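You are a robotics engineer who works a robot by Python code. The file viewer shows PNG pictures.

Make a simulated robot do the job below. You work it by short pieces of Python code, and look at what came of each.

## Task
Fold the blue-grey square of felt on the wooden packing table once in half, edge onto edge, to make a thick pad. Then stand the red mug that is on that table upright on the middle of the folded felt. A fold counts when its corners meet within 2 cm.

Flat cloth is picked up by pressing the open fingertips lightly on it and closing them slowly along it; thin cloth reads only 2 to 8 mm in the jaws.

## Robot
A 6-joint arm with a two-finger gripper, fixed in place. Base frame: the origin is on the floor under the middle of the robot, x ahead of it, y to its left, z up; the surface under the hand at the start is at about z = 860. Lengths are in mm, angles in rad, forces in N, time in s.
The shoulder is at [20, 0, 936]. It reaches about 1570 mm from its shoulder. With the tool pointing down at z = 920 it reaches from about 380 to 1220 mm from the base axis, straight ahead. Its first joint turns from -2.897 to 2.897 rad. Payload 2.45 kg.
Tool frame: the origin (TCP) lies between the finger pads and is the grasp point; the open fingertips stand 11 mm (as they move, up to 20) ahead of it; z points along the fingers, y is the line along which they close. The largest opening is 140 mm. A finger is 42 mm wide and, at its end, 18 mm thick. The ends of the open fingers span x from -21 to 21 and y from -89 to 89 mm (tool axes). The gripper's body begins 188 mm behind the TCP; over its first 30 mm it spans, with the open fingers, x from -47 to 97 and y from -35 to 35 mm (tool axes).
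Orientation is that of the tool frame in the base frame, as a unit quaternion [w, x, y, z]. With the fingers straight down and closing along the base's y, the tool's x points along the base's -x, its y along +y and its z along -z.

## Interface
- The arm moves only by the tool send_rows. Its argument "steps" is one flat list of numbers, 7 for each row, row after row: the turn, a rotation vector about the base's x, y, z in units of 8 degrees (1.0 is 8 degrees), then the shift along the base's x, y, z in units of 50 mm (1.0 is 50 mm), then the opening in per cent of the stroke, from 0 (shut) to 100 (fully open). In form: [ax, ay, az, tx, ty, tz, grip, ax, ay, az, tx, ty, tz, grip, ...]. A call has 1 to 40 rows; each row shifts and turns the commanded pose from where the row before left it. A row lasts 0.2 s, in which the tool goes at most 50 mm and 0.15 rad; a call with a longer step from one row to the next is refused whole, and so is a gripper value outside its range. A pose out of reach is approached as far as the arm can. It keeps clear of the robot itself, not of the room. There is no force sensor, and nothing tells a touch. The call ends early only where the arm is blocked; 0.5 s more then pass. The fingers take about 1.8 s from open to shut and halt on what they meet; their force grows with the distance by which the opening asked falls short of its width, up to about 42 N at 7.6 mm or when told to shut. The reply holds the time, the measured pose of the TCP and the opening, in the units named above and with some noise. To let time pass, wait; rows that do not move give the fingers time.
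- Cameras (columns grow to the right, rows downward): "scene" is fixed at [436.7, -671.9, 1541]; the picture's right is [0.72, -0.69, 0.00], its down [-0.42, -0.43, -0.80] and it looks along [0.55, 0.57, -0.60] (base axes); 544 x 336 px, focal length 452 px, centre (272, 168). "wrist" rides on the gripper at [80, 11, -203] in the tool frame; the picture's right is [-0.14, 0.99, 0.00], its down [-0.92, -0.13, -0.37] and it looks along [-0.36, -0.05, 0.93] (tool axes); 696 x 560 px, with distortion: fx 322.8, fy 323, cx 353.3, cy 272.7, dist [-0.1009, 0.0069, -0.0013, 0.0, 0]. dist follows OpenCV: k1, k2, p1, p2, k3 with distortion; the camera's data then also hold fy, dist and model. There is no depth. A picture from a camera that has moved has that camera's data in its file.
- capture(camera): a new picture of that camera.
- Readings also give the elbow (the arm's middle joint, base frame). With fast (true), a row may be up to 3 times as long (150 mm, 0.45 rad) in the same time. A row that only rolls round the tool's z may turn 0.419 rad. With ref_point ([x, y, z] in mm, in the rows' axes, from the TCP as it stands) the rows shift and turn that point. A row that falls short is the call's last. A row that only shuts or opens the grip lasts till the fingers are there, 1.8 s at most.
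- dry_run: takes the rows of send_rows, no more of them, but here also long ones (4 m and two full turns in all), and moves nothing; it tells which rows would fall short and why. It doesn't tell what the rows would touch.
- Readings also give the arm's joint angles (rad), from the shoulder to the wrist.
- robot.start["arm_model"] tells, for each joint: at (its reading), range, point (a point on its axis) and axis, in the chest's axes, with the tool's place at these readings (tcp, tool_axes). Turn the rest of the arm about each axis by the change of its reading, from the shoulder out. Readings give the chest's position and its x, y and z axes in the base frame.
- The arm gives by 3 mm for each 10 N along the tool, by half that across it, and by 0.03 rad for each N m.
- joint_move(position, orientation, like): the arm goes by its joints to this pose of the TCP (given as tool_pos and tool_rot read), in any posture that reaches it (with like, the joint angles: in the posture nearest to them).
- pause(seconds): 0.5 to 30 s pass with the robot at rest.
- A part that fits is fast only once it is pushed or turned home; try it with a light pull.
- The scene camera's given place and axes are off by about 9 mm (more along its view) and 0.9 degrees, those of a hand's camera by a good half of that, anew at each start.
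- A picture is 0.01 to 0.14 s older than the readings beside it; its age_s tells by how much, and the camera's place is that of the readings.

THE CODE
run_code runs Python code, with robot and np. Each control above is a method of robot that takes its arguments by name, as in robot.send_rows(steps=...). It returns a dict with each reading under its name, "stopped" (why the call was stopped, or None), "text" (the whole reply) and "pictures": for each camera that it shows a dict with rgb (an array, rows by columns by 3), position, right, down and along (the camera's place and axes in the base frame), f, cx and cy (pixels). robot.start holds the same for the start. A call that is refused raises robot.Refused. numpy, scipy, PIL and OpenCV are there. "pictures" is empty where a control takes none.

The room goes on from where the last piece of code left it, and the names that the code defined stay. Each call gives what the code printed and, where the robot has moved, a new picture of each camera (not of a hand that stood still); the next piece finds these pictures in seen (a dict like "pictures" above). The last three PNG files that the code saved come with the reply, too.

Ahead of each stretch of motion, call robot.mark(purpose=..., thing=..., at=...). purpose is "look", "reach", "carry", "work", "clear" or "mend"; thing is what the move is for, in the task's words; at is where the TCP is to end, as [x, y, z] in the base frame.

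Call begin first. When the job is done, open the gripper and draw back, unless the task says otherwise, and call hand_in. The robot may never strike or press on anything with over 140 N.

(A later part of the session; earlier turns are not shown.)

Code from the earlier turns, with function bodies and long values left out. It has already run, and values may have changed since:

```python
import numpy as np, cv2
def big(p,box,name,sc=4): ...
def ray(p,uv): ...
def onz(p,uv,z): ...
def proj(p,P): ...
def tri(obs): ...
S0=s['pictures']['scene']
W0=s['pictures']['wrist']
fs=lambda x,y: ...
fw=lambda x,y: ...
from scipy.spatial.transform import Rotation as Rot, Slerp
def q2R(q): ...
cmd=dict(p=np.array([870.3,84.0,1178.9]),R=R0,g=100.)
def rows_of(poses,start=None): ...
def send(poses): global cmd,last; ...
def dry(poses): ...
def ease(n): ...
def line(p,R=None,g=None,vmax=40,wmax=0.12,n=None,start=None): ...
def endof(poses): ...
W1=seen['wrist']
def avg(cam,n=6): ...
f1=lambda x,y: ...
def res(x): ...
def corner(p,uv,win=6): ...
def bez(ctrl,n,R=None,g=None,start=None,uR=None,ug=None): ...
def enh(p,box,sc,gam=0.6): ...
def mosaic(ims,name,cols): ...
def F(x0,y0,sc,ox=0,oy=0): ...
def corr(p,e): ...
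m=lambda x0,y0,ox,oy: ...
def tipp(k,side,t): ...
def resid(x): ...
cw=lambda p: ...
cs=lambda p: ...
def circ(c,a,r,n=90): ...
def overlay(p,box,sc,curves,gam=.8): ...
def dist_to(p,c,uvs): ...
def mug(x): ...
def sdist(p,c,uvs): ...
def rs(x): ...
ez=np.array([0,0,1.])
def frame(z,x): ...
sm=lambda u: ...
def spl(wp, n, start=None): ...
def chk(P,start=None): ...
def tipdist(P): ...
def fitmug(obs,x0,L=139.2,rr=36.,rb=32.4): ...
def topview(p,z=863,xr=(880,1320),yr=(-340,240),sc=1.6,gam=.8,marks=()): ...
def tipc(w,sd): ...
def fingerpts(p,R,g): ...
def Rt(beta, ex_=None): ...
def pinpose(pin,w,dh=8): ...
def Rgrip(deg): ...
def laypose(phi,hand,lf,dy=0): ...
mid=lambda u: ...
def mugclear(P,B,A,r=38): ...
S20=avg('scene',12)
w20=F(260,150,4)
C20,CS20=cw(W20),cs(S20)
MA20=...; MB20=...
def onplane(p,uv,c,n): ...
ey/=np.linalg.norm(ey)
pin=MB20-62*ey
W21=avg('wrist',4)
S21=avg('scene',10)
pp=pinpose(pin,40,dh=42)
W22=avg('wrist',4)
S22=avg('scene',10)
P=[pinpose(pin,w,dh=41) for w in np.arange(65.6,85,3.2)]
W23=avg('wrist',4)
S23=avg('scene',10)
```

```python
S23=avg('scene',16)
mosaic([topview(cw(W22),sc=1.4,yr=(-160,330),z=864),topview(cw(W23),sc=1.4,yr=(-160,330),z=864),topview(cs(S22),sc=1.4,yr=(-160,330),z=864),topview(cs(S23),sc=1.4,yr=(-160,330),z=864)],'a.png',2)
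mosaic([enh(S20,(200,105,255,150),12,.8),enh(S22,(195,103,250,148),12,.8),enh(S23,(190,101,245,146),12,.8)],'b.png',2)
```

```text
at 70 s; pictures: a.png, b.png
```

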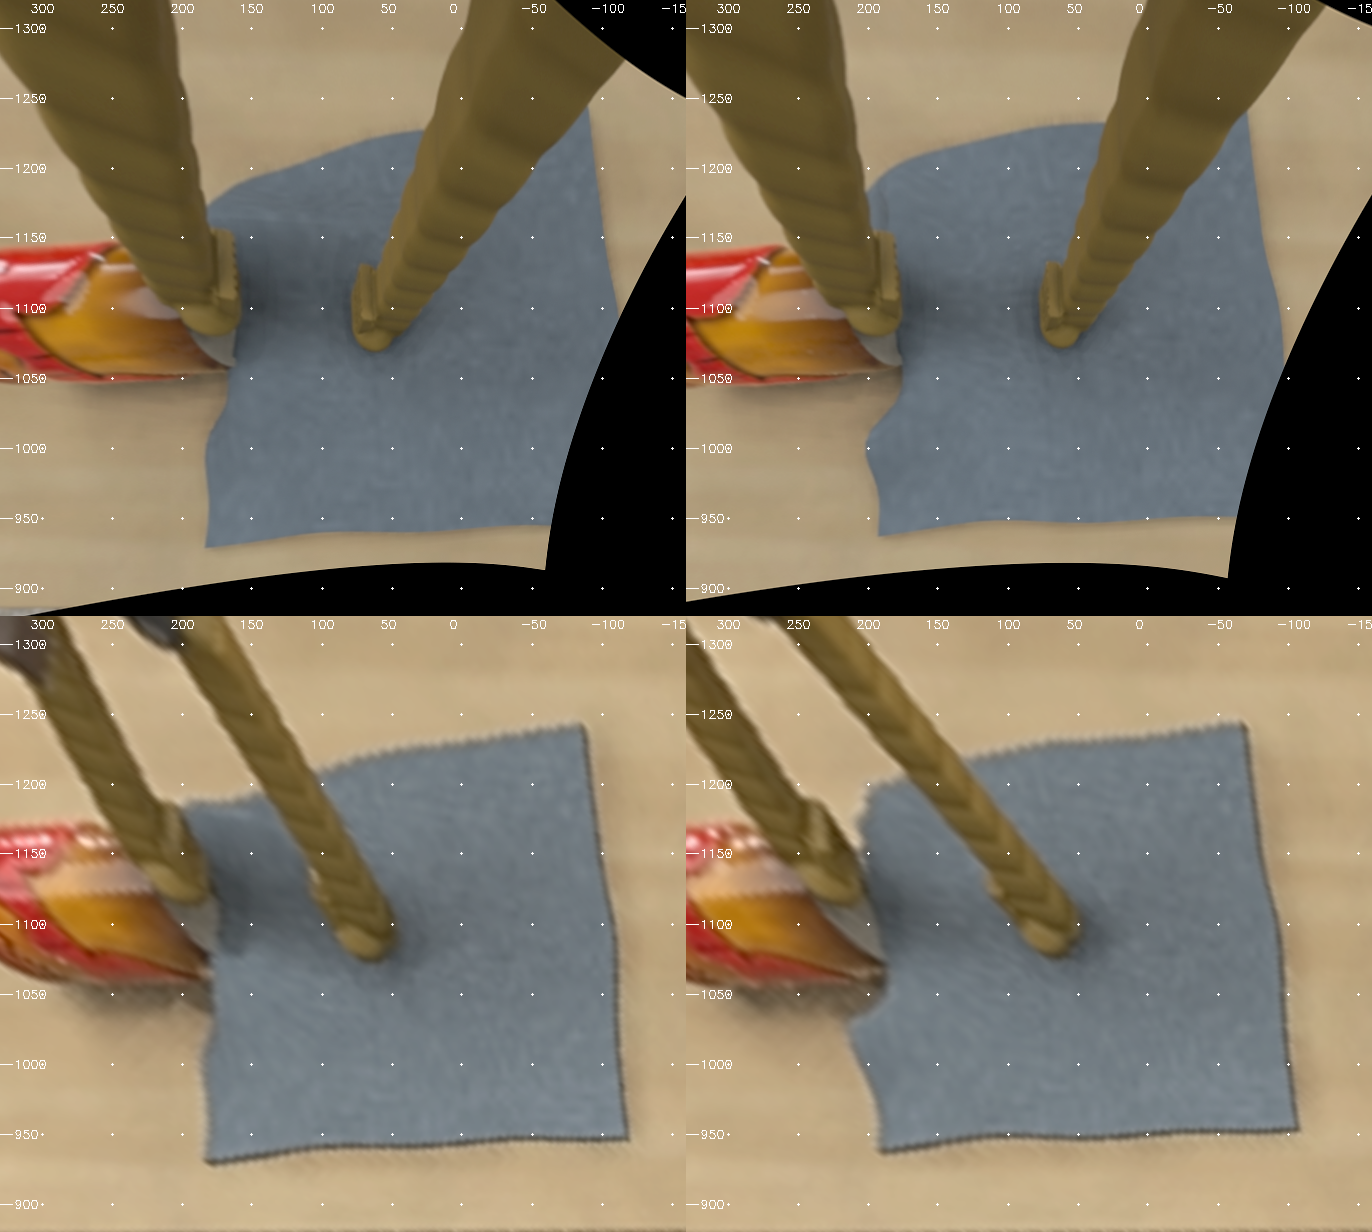

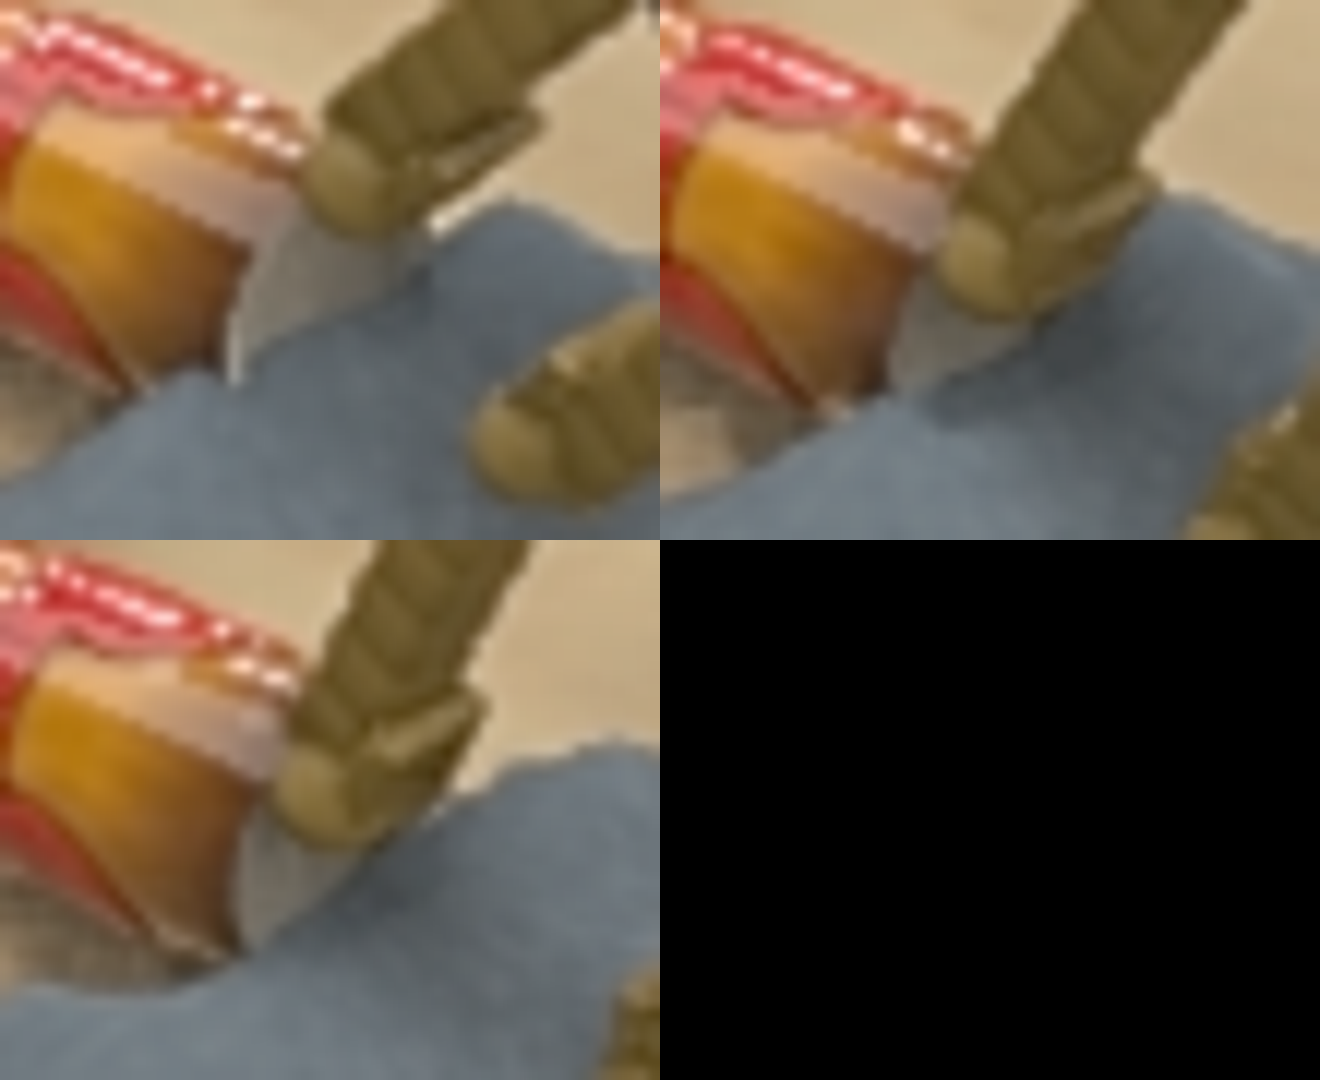

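```python
pin[2]=854.5
pp=pinpose(pin,84.8,dh=41)
P=line(pp[0],pp[1],n=2)+[pinpose(pin,w,dh=41) for w in np.arange(88,105,3.2)]
chk(P)
robot.mark(purpose='mend',thing='red mug',at=[float(v) for v in P[-1][0]])
r=send(P);print('w asked',P[-1][2]*1.4)
W24=avg('wrist',4);S24=avg('scene',16);T24=last
mosaic([topview(cw(W23),sc=1.4,yr=(-160,330),z=864),topview(cw(W24),sc=1.4,yr=(-160,330),z=864),topview(cs(S23),sc=1.4,yr=(-160,330),z=864),topview(cs(S24),sc=1.4,yr=(-160,330),z=864)],'a.png',2)
mosaic([enh(S23,(190,101,245,146),12,.8),enh(S24,(186,99,241,144),12,.8)],'b.png',2)
```

```text
rows 8 max mm 2.2 max rad 0.013
t 72.2 pos [1089.2, 119.5, 898.9] cmd [1087.4  123.5  881.4] rot err deg [ 1.  -0.2 -0.1] w 97.3 stopped None
w asked 104.00000000000003
at 73 s; pictures: scene, wrist, a.png, b.png
```

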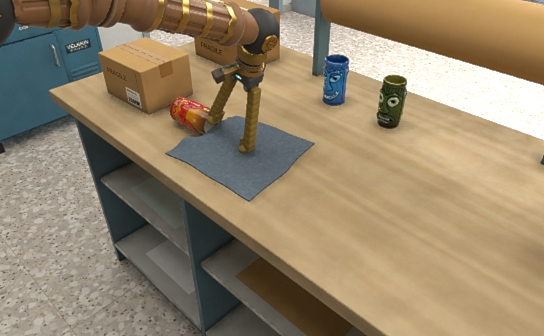

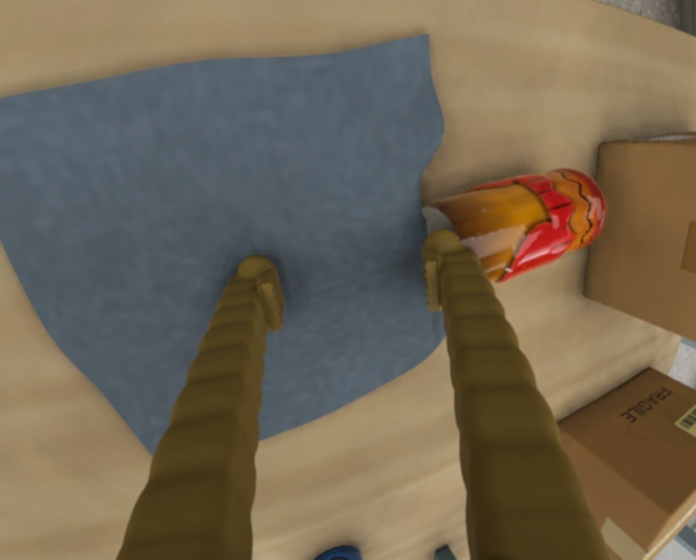

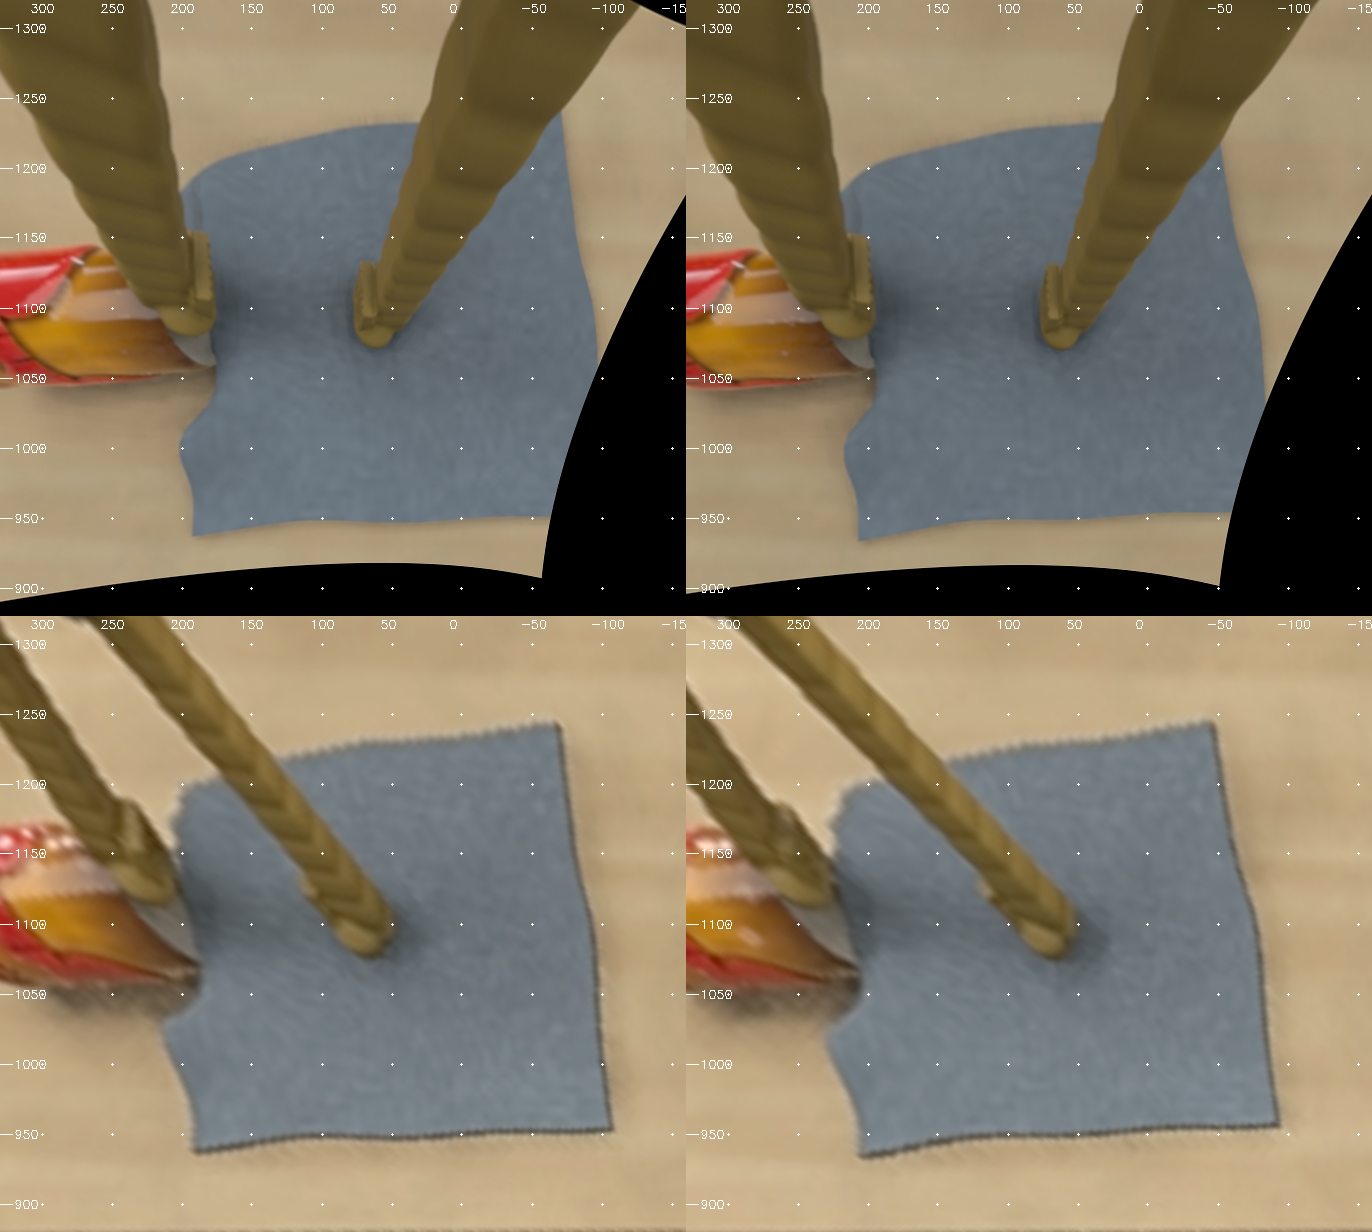

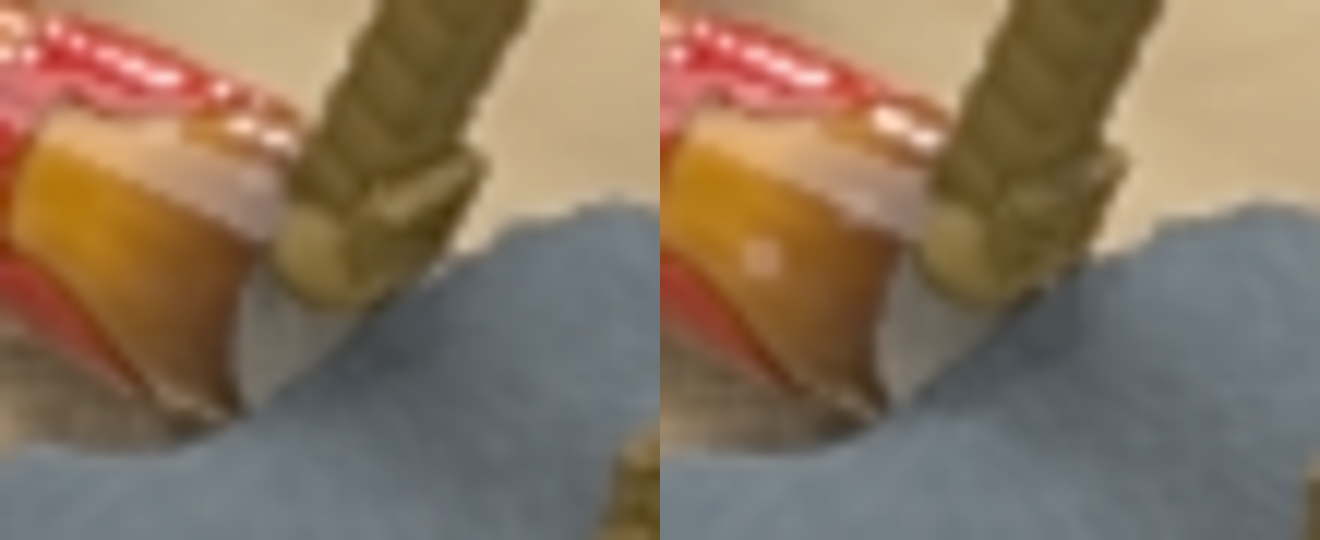

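```python
for i in range(2):
    r=robot.pause(seconds=0.5);print(r['t'],r['tool_pos'],r['width'],np.degrees((q2R(r['tool_rot'])*cmd['R'].inv()).as_rotvec()))
W25=avg('wrist',6);S25=avg('scene',16)
mosaic([enh(W24,(360,130,560,380),4,.6),enh(W25,(360,130,560,380),4,.6)],'a.png',2)
```

```text
73.1 [1089.3, 120.8, 898.5] 99.1 [ 0.6 -0.2 -0.1]
73.6 [1089.2, 121.0, 898.4] 99.6 [ 0.6 -0.3 -0.2]
at 75 s; pictures: scene, wrist, a.png
```

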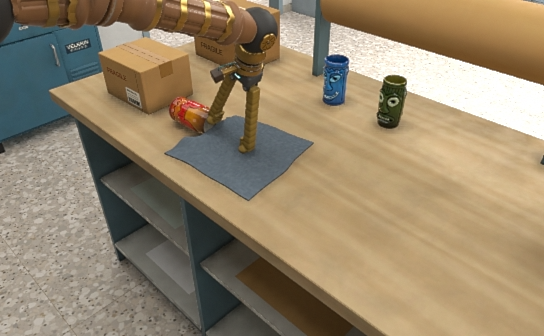

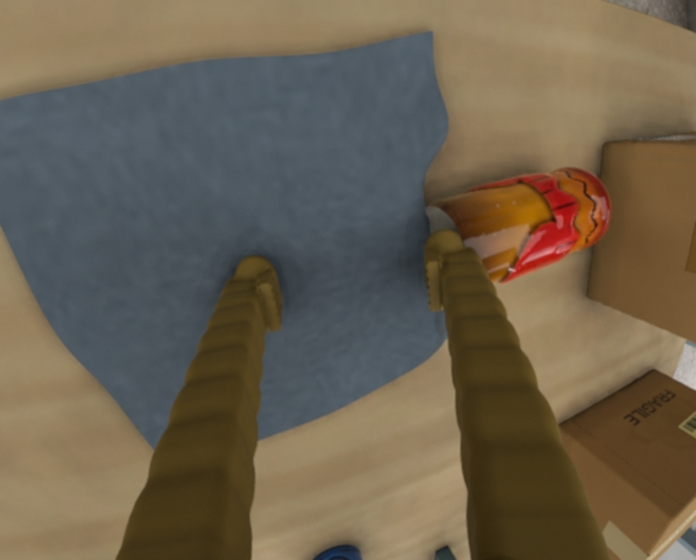

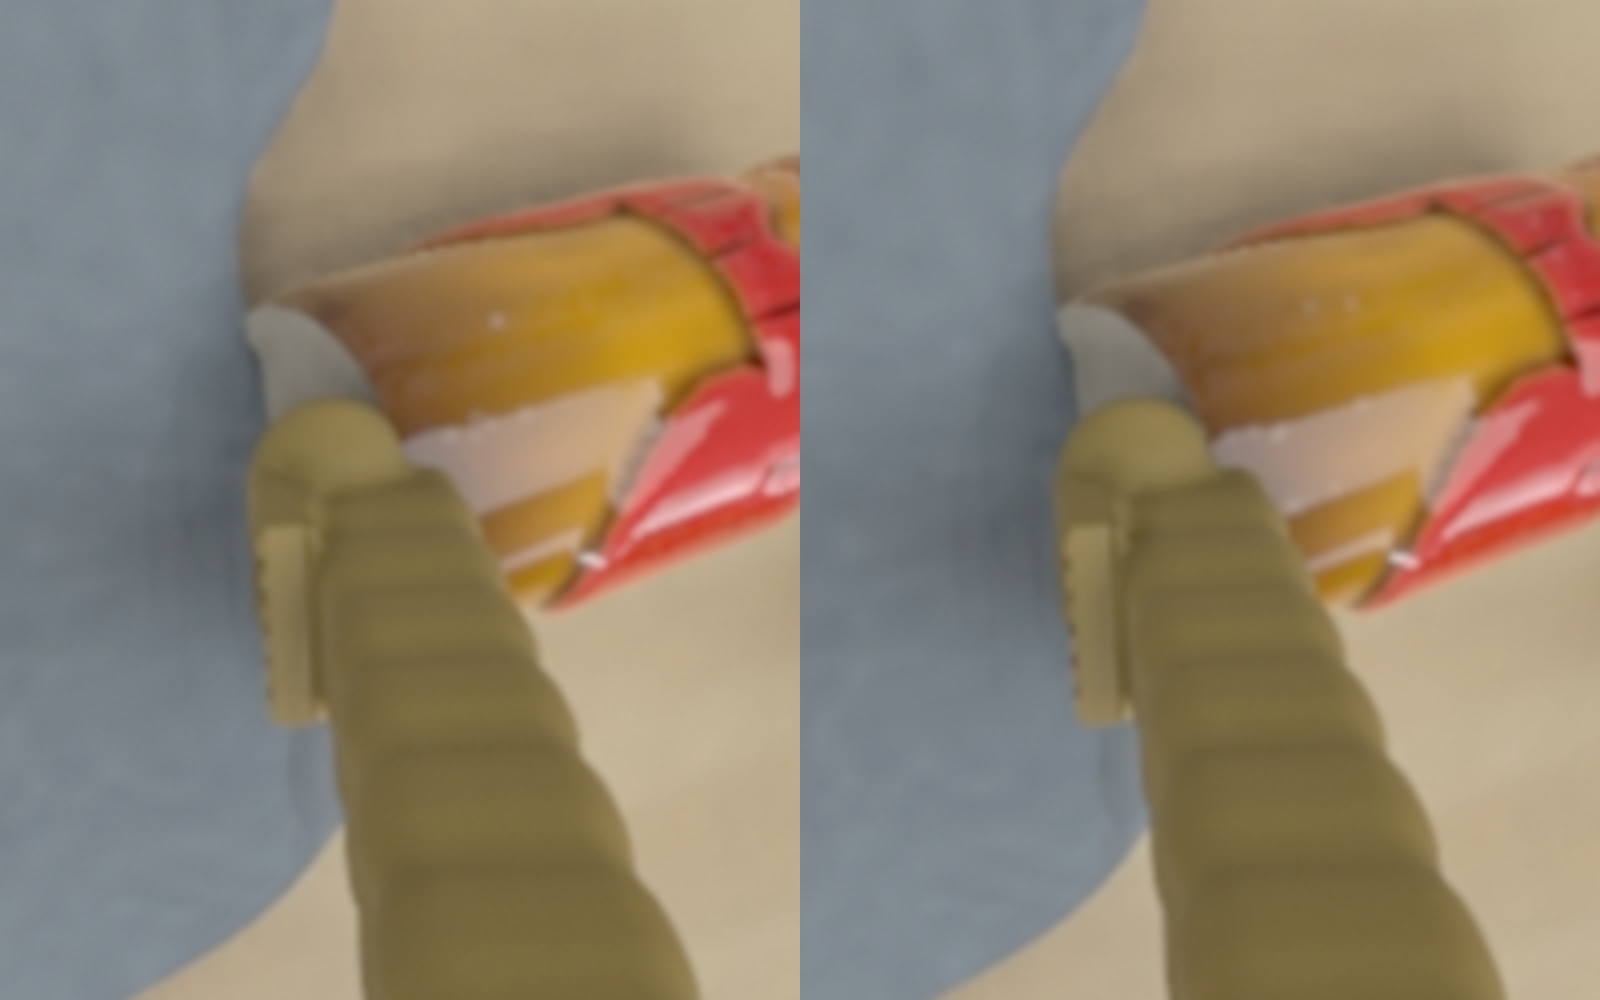

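```python
P=[]
for w,z in ((99,858),(95,864),(91,871)):
    pin[2]=z;P.append(pinpose(pin,w,dh=41))
st=endof(P)
P+=spl([(0.45,st['p']+[0,-4,34],Rt(26),68),(1,np.array([1092,132,950.]),Rt(30),86)],7,start=st)
chk(P)
robot.mark(purpose='mend',thing='felt',at=[1092,132,950])
r=send(P)
W26=avg('wrist',10);S26=avg('scene',20);T26=last
enh(W26,(290,170,490,370),6,.6).save('a.png')
enh(S26,(160,85,270,175),10,.8).save('b.png')
```

```text
rows 10 max mm 14.2 max rad 0.03
t 77.4 pos [1092.6, 134.2, 950.1] cmd [1092.  132.  950.] rot err deg [-0.2  0.  -0.1] w 121.0 stopped None
at 77 s; pictures: scene, wrist, a.png, b.png
```

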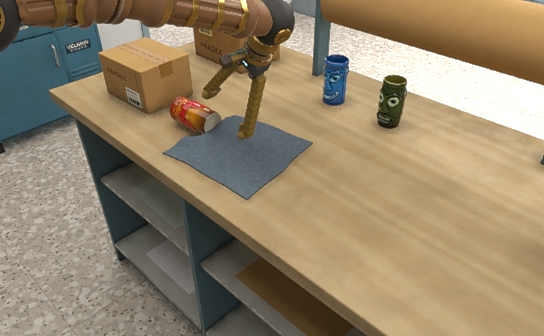

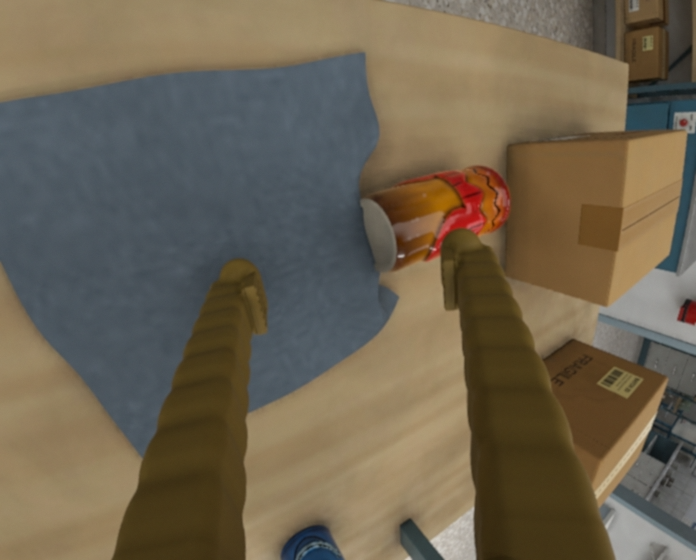

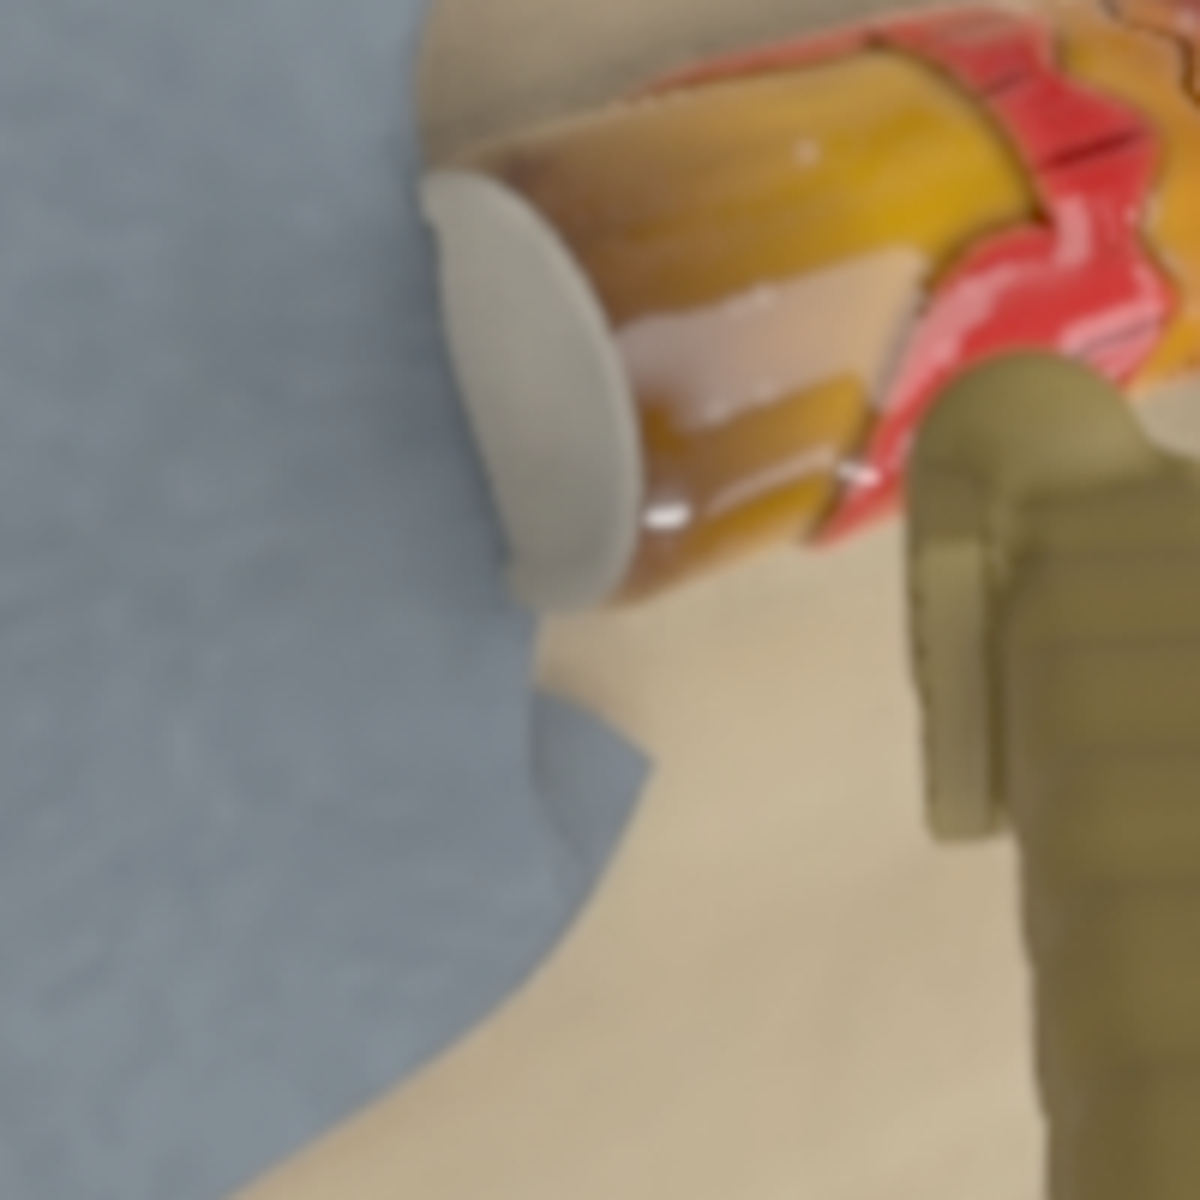

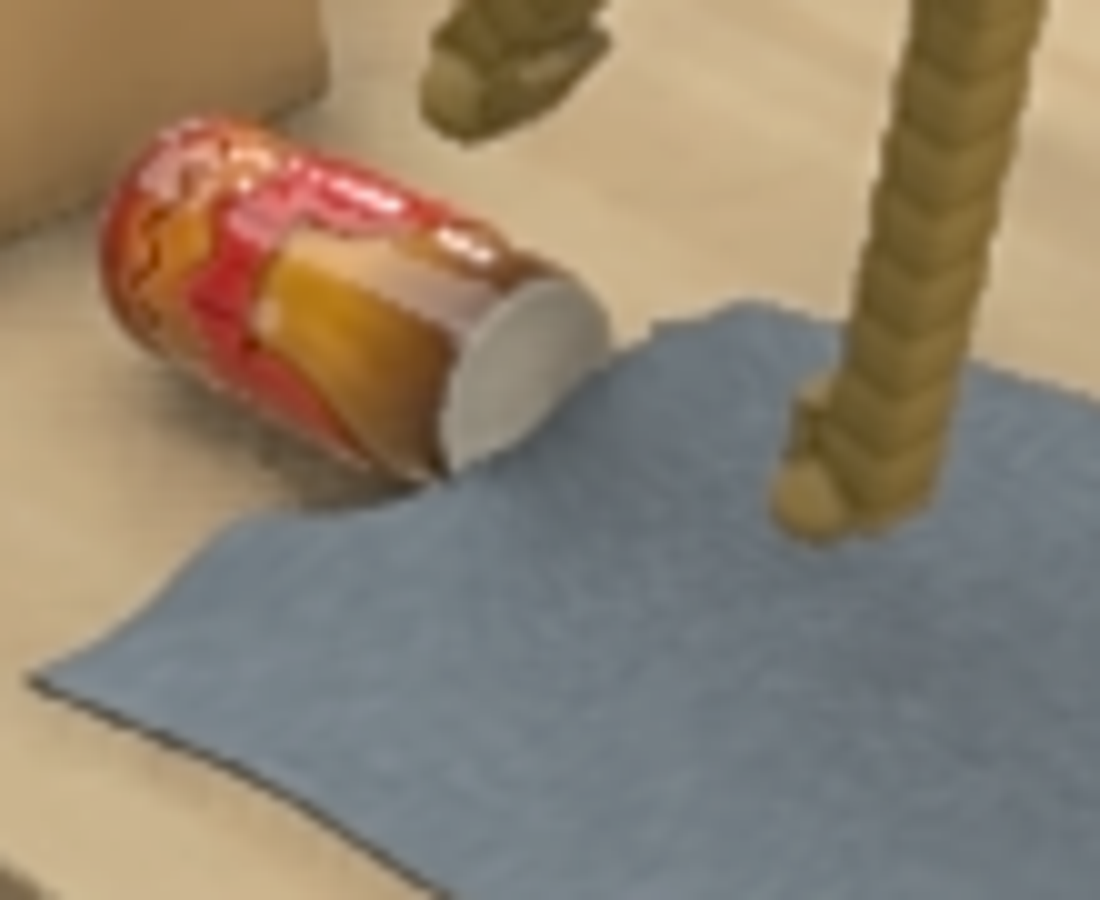

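```python
w26=F(290,170,6);s26=F(160,85,10)
C26,CS26=cw(W26),cs(S26)
MB26,MA26=fitmug([(C26,'rim',[(486,166),(503,178),(511,200),(506,222)],1),
 (C26,'base',[w26(*v) for v in [(425,180),(465,172),(540,225),(610,340),(640,480),(620,585),(570,612)]],1),
 (CS26,'base',[s26(*v) for v in [(445,465),(442,400),(470,330),(540,278),(590,290),(612,335)]],2),
 (CS26,'rim',[s26(*v) for v in [(98,245),(110,195),(150,140),(200,115),(112,305)]],2)],np.r_[1084,180,898,-.05,1,.0])
print('rim',MB26+139*MA26)
for v in [(425,205),(440,230),(443,320),(470,420),(508,560),(530,605)]: print('W',onplane(C26,w26(*v),MB26,MA26)-MB26)
for v in [(455,475),(510,450),(560,405),(608,362)]: print('S',onplane(CS26,s26(*v),MB26,MA26)-MB26)
def oncyl(p,uv,c,a,r=37):
    o,d=ray(p,uv);o2=o-c-((o-c)@a)*a;d2=d-(d@a)*a
    A=d2@d2;B=2*o2@d2;C=o2@o2-r*r;t=(-B-np.sqrt(max(B*B-4*A*C,0)))/(2*A);X=o+t*d-c
    return round(X@a,1),round(np.degrees(np.arctan2(X[0]-(X@a)*a[0],X[2]-(X@a)*a[2])),1)
print('mark before',oncyl(C20,w20(765,270),MB20,MA20),'now',oncyl(C26,w26(1045,218),MB26,MA26))
print('FL',onz(C26,w26(655,762),864))
# was the mug leaning at the start?
up=np.array([1101.5,-53.9,866]);cv=[circ(up,ez,32.4),circ(up+[0,0,15],ez,36),circ(up+[0,0,139],ez,36)]
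mosaic([overlay(cs(S0),(250,100,320,180),8,cv),overlay(cw(W0),(245,315,335,415),6,cv),overlay(cw(W1),(305,185,405,295),6,cv)],'a.png',3)
topview(C26,sc=2,yr=(-130,330),z=864).save('b.png')
```

```text
base [1082.9  184.9  897.4] axis [-0.078, 0.997, 0.001] elev 0.1 rin 31.5 [ 0.  -0.1 -0.4 -0.4 -0.2  0.4 -0.1 -1.3 -0.8 -0.2  0.8  0.   1.2  1.
  1.2  0.7  0.1 -0.4  0.4  0.7  0.5  0.  -0.7  0. ]
rim [1072.   323.5  897.5]
W [-26.8  -2.1 -12.9]
W [-23.4  -1.8  -9.8]
W [ -9.7  -0.8 -13. ]
W [ 5.1  0.4 -9.7]
W [26.2  2.1 -5. ]
W [32.4  2.5 -0.6]
S [-30.2  -2.4 -12.3]
S [ -9.8  -0.8 -14.1]
S [ 9.9  0.8 -8.9]
S [29.   2.3 -4. ]
mark before (np.float64(70.2), np.float64(-20.0)) now (np.float64(73.3), np.float64(-18.6))
FL [1166.3  233.   864. ]
at 77 s; pictures: a.png, b.png
```

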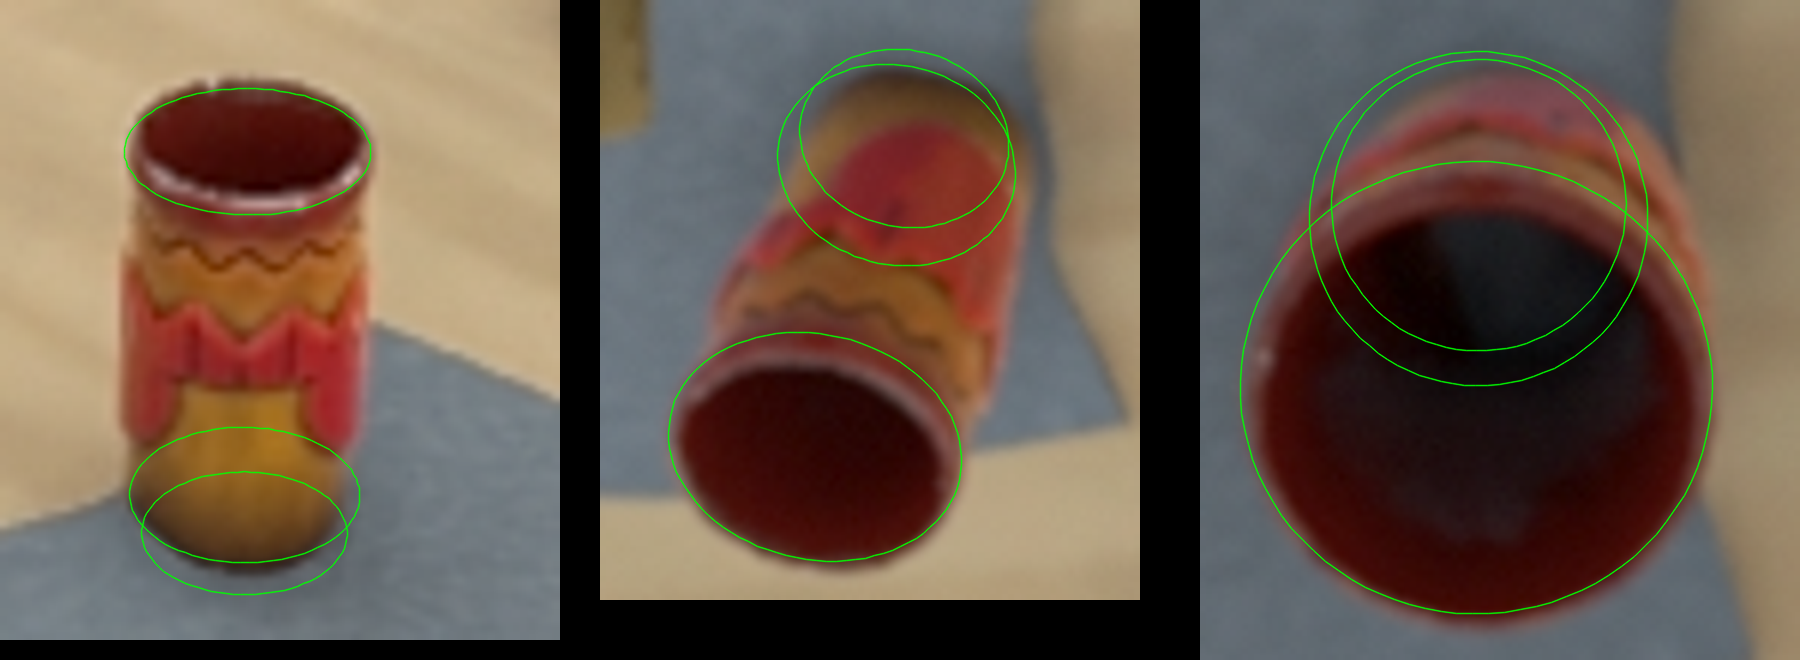

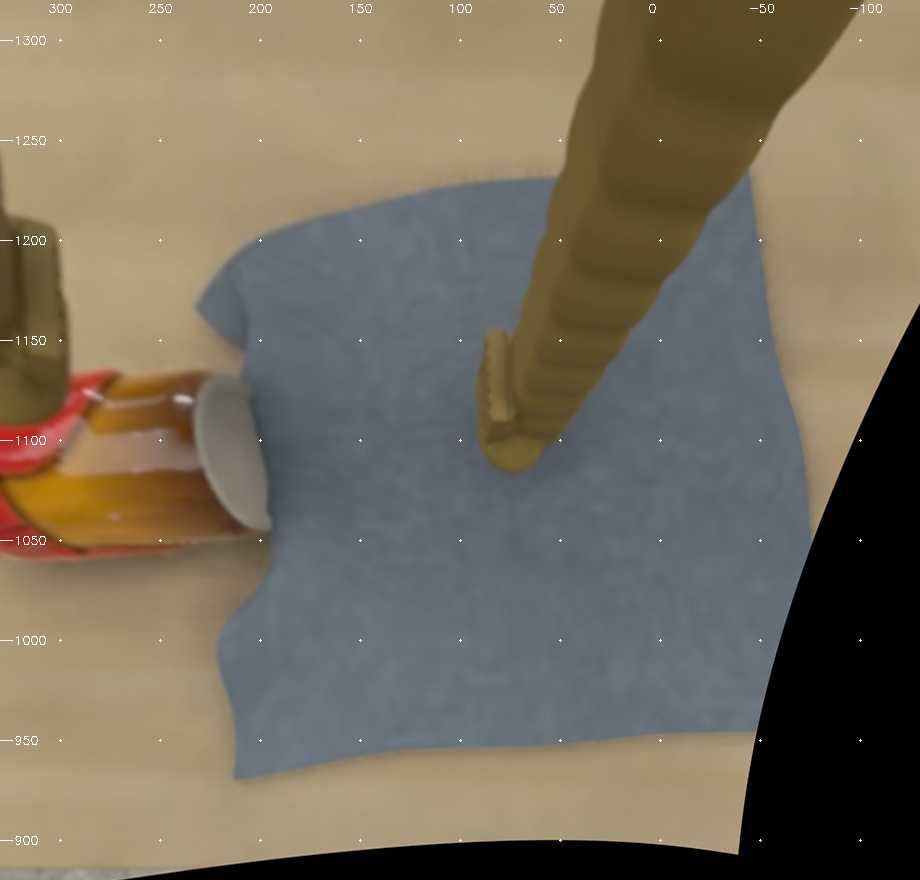

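```python
import time
ah=np.array([MA26[0],MA26[1],0]);ah/=np.linalg.norm(ah);side=np.cross(ah,ez)
G3=MB26+76*MA26;G3[2]=898
Rg3=Rgrip(28);zg=Rg3.apply([0,0,1])
mid=lambda u:Slerp([0,1],Rot.concatenate([cmd['R'],Rg3]))(u)
P=spl([(0.3,np.array([1086,175,995.]),mid(0.3),82),(0.72,G3-85*zg,mid(0.97),82),(1,G3,Rg3,80)],28)
chk(P);cl=mugclear(P,MB26,MA26);print(cl);assert cl.min()>5
robot.mark(purpose='mend',thing='red mug',at=[float(v) for v in G3])
t0=time.time();r=send(P+[(G3,Rg3,0)]);print('wall',time.time()-t0)
W27=avg('wrist',3);S27=avg('scene',6)
```

```text
rows 28 max mm 15.4 max rad 0.137
[36.  39.6 44.8 49.9 55.  59.5 62.7 63.8 61.9 55.3 49.6 47.3 46.4 49.9
 52.8 52.1 50.8 49.2 47.3 45.2 41.7 35.5 28.5 22.4 18.6 17.2 17.1 16.1]
t 85.0 pos [1077.0, 260.1, 898.9] cmd [1077.   260.7  898. ] rot err deg [-0.1 -0.1 -0. ] w 73.8 stopped None
wall 13.734543561935425
at 85 s; pictures: scene, wrist
```

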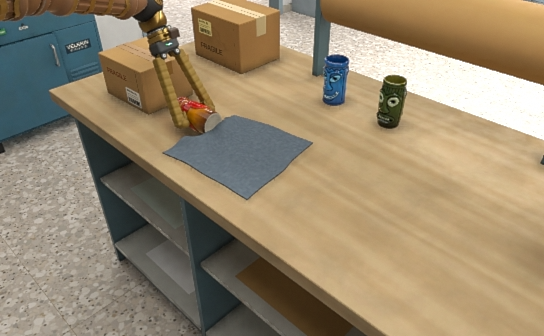

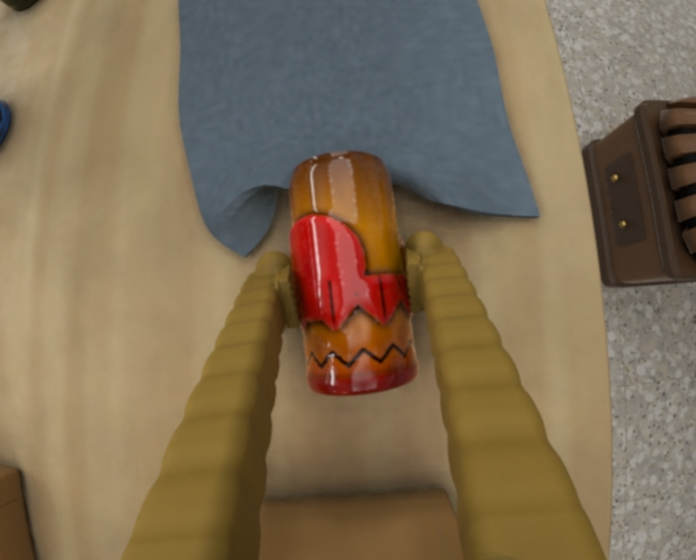

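```python
W27=avg('wrist',12)
enh(W27,(190,120,480,280),5,.55).save('a.png')
```

```text
at 85 s; pictures: a.png
```

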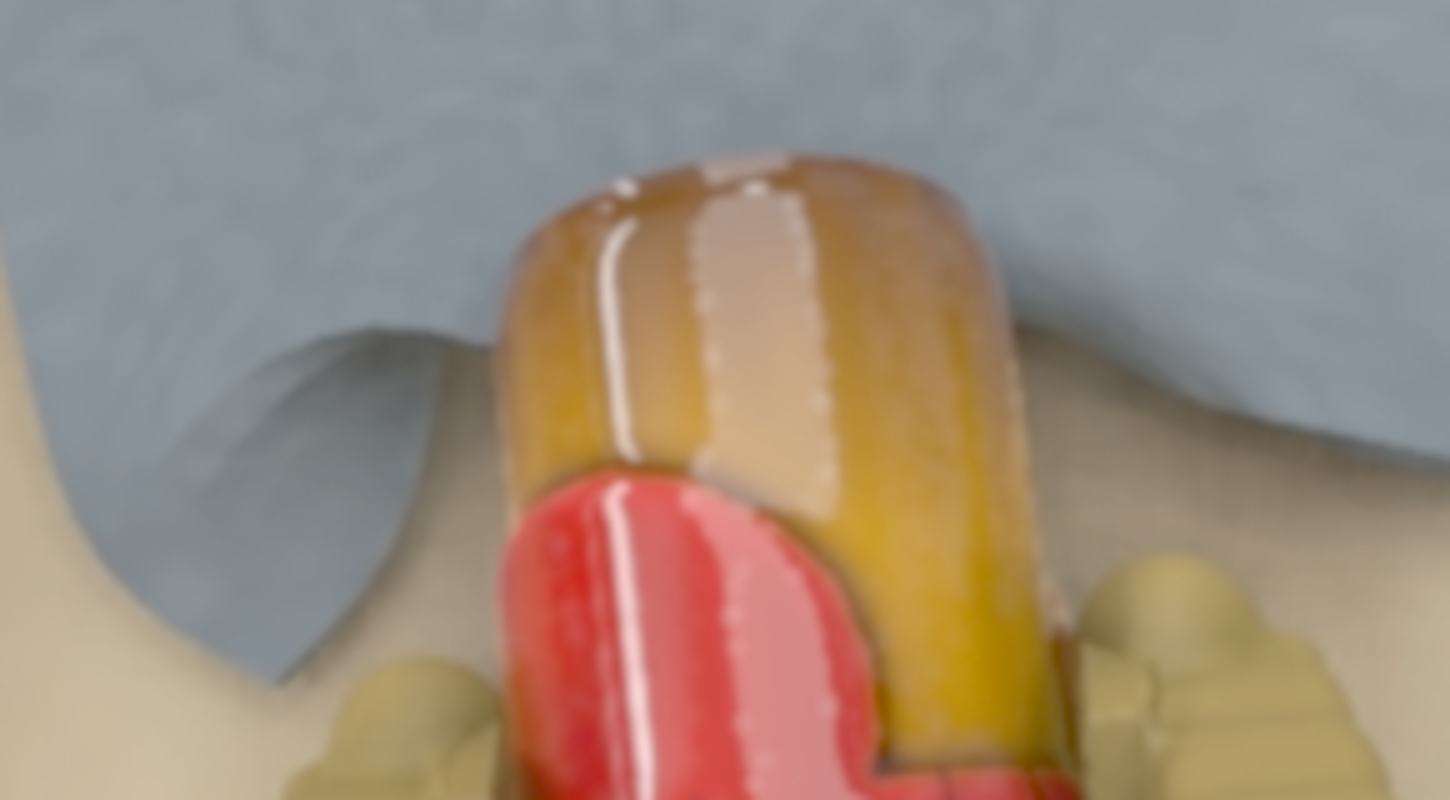

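```python
p0=cmd['p'].copy();Rs=cmd['R'];B0=MB26.copy();B0[2]=897.5
P=[]
for u in ease(20):
    th=np.radians(86)*u;dR=Rot.from_rotvec(side*th)
    B=B0+np.array([0,-5*u,0]);B[2]=865+32.5*np.cos(th)+12*sm(u*2)
    P.append((B+dR.apply(p0-B0),dR*Rs,0))
chk(P);print(P[-1][0]);dry(P)
robot.mark(purpose='mend',thing='red mug',at=[float(v) for v in P[-1][0]])
r=send(P)
W28=avg('wrist',8);S28=avg('scene',12);T28=last
enh(W28,(230,120,470,420),4,.6).save('a.png')
enh(S28,(165,65,265,165),10,.8).save('b.png')
```

```text
rows 20 max mm 9.2 max rad 0.117
[1082.6  184.7  955.1]
every row is in reach
t 89.4 pos [1082.4, 184.4, 955.3] cmd [1082.6  184.7  955.1] rot err deg [0.1 0.  0.1] w 73.8 stopped None
at 91 s; pictures: scene, wrist, a.png, b.png
```

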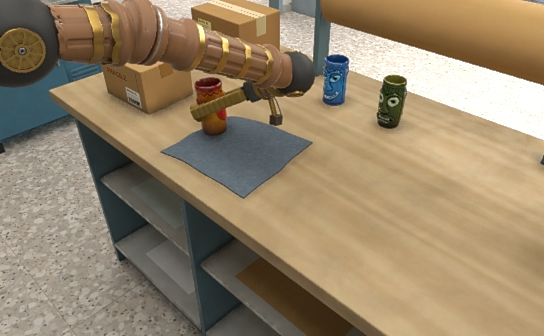

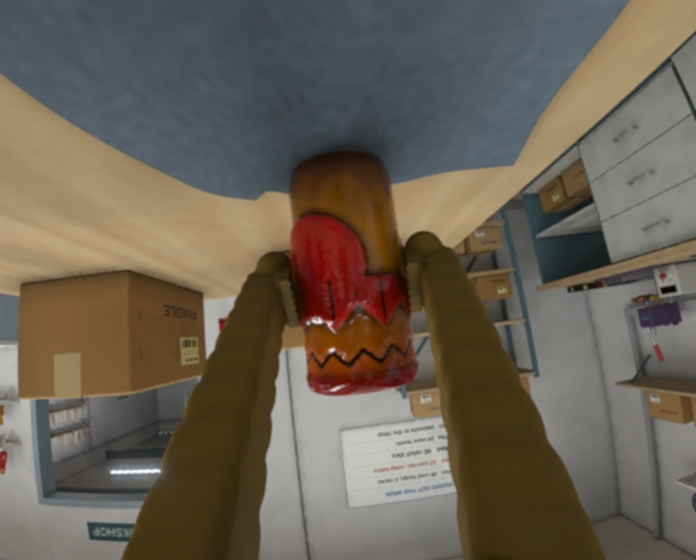

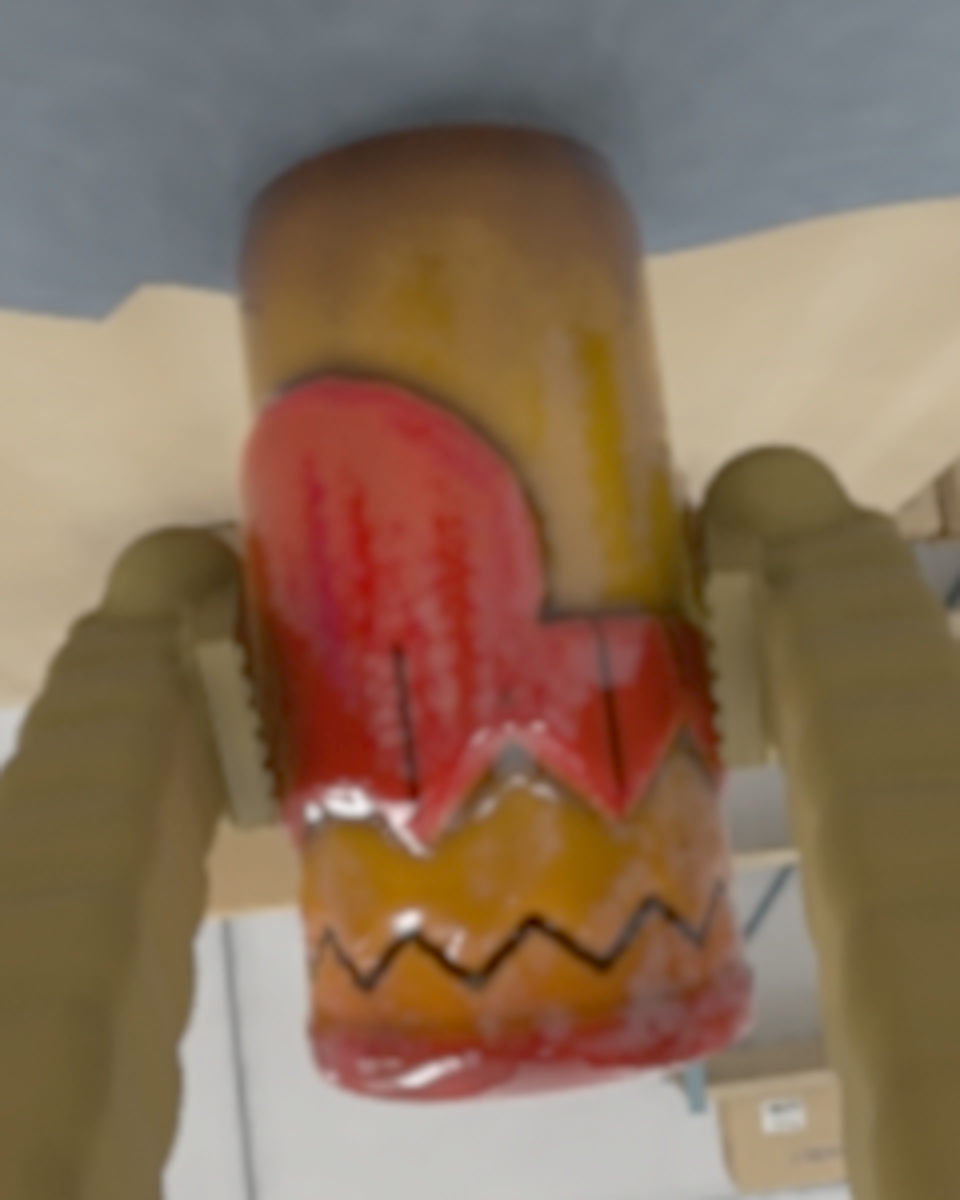

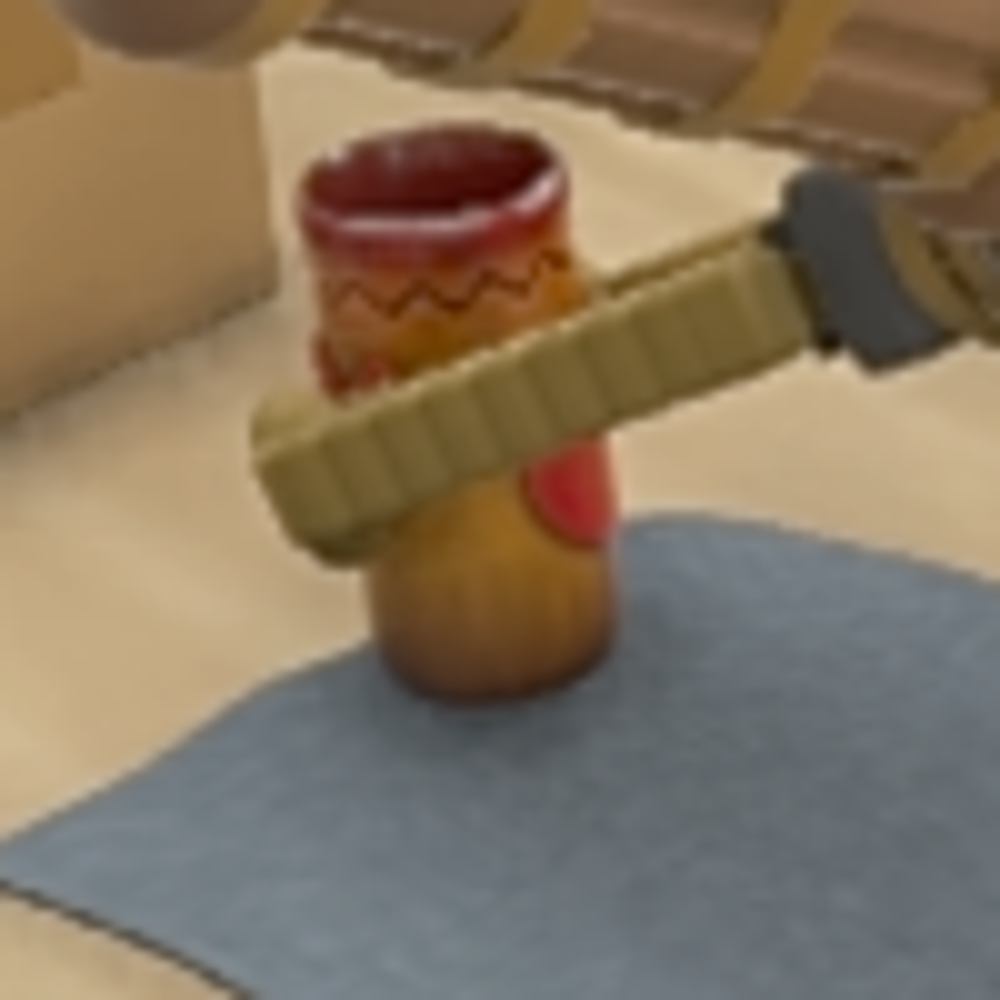

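```python
dR=Rot.from_rotvec(side*np.radians(90));B=B0+np.array([0,-5,0]);B[2]=871
tg=B+dR.apply(p0-B0)
robot.mark(purpose='mend',thing='red mug',at=[float(v) for v in tg])
r=send(line(tg,dR*Rs,n=4))
W29=avg('wrist',3);S29=avg('scene',4);T29=last
enh(W29,(230,120,470,420),3,.6).save('a.png')
```

```text
t 91.8 pos [1083.9, 177.2, 948.6] cmd [1083.   179.5  947. ] rot err deg [-0.2 -0.7  0.1] w 73.8 stopped None
at 92 s; pictures: scene, wrist, a.png
```

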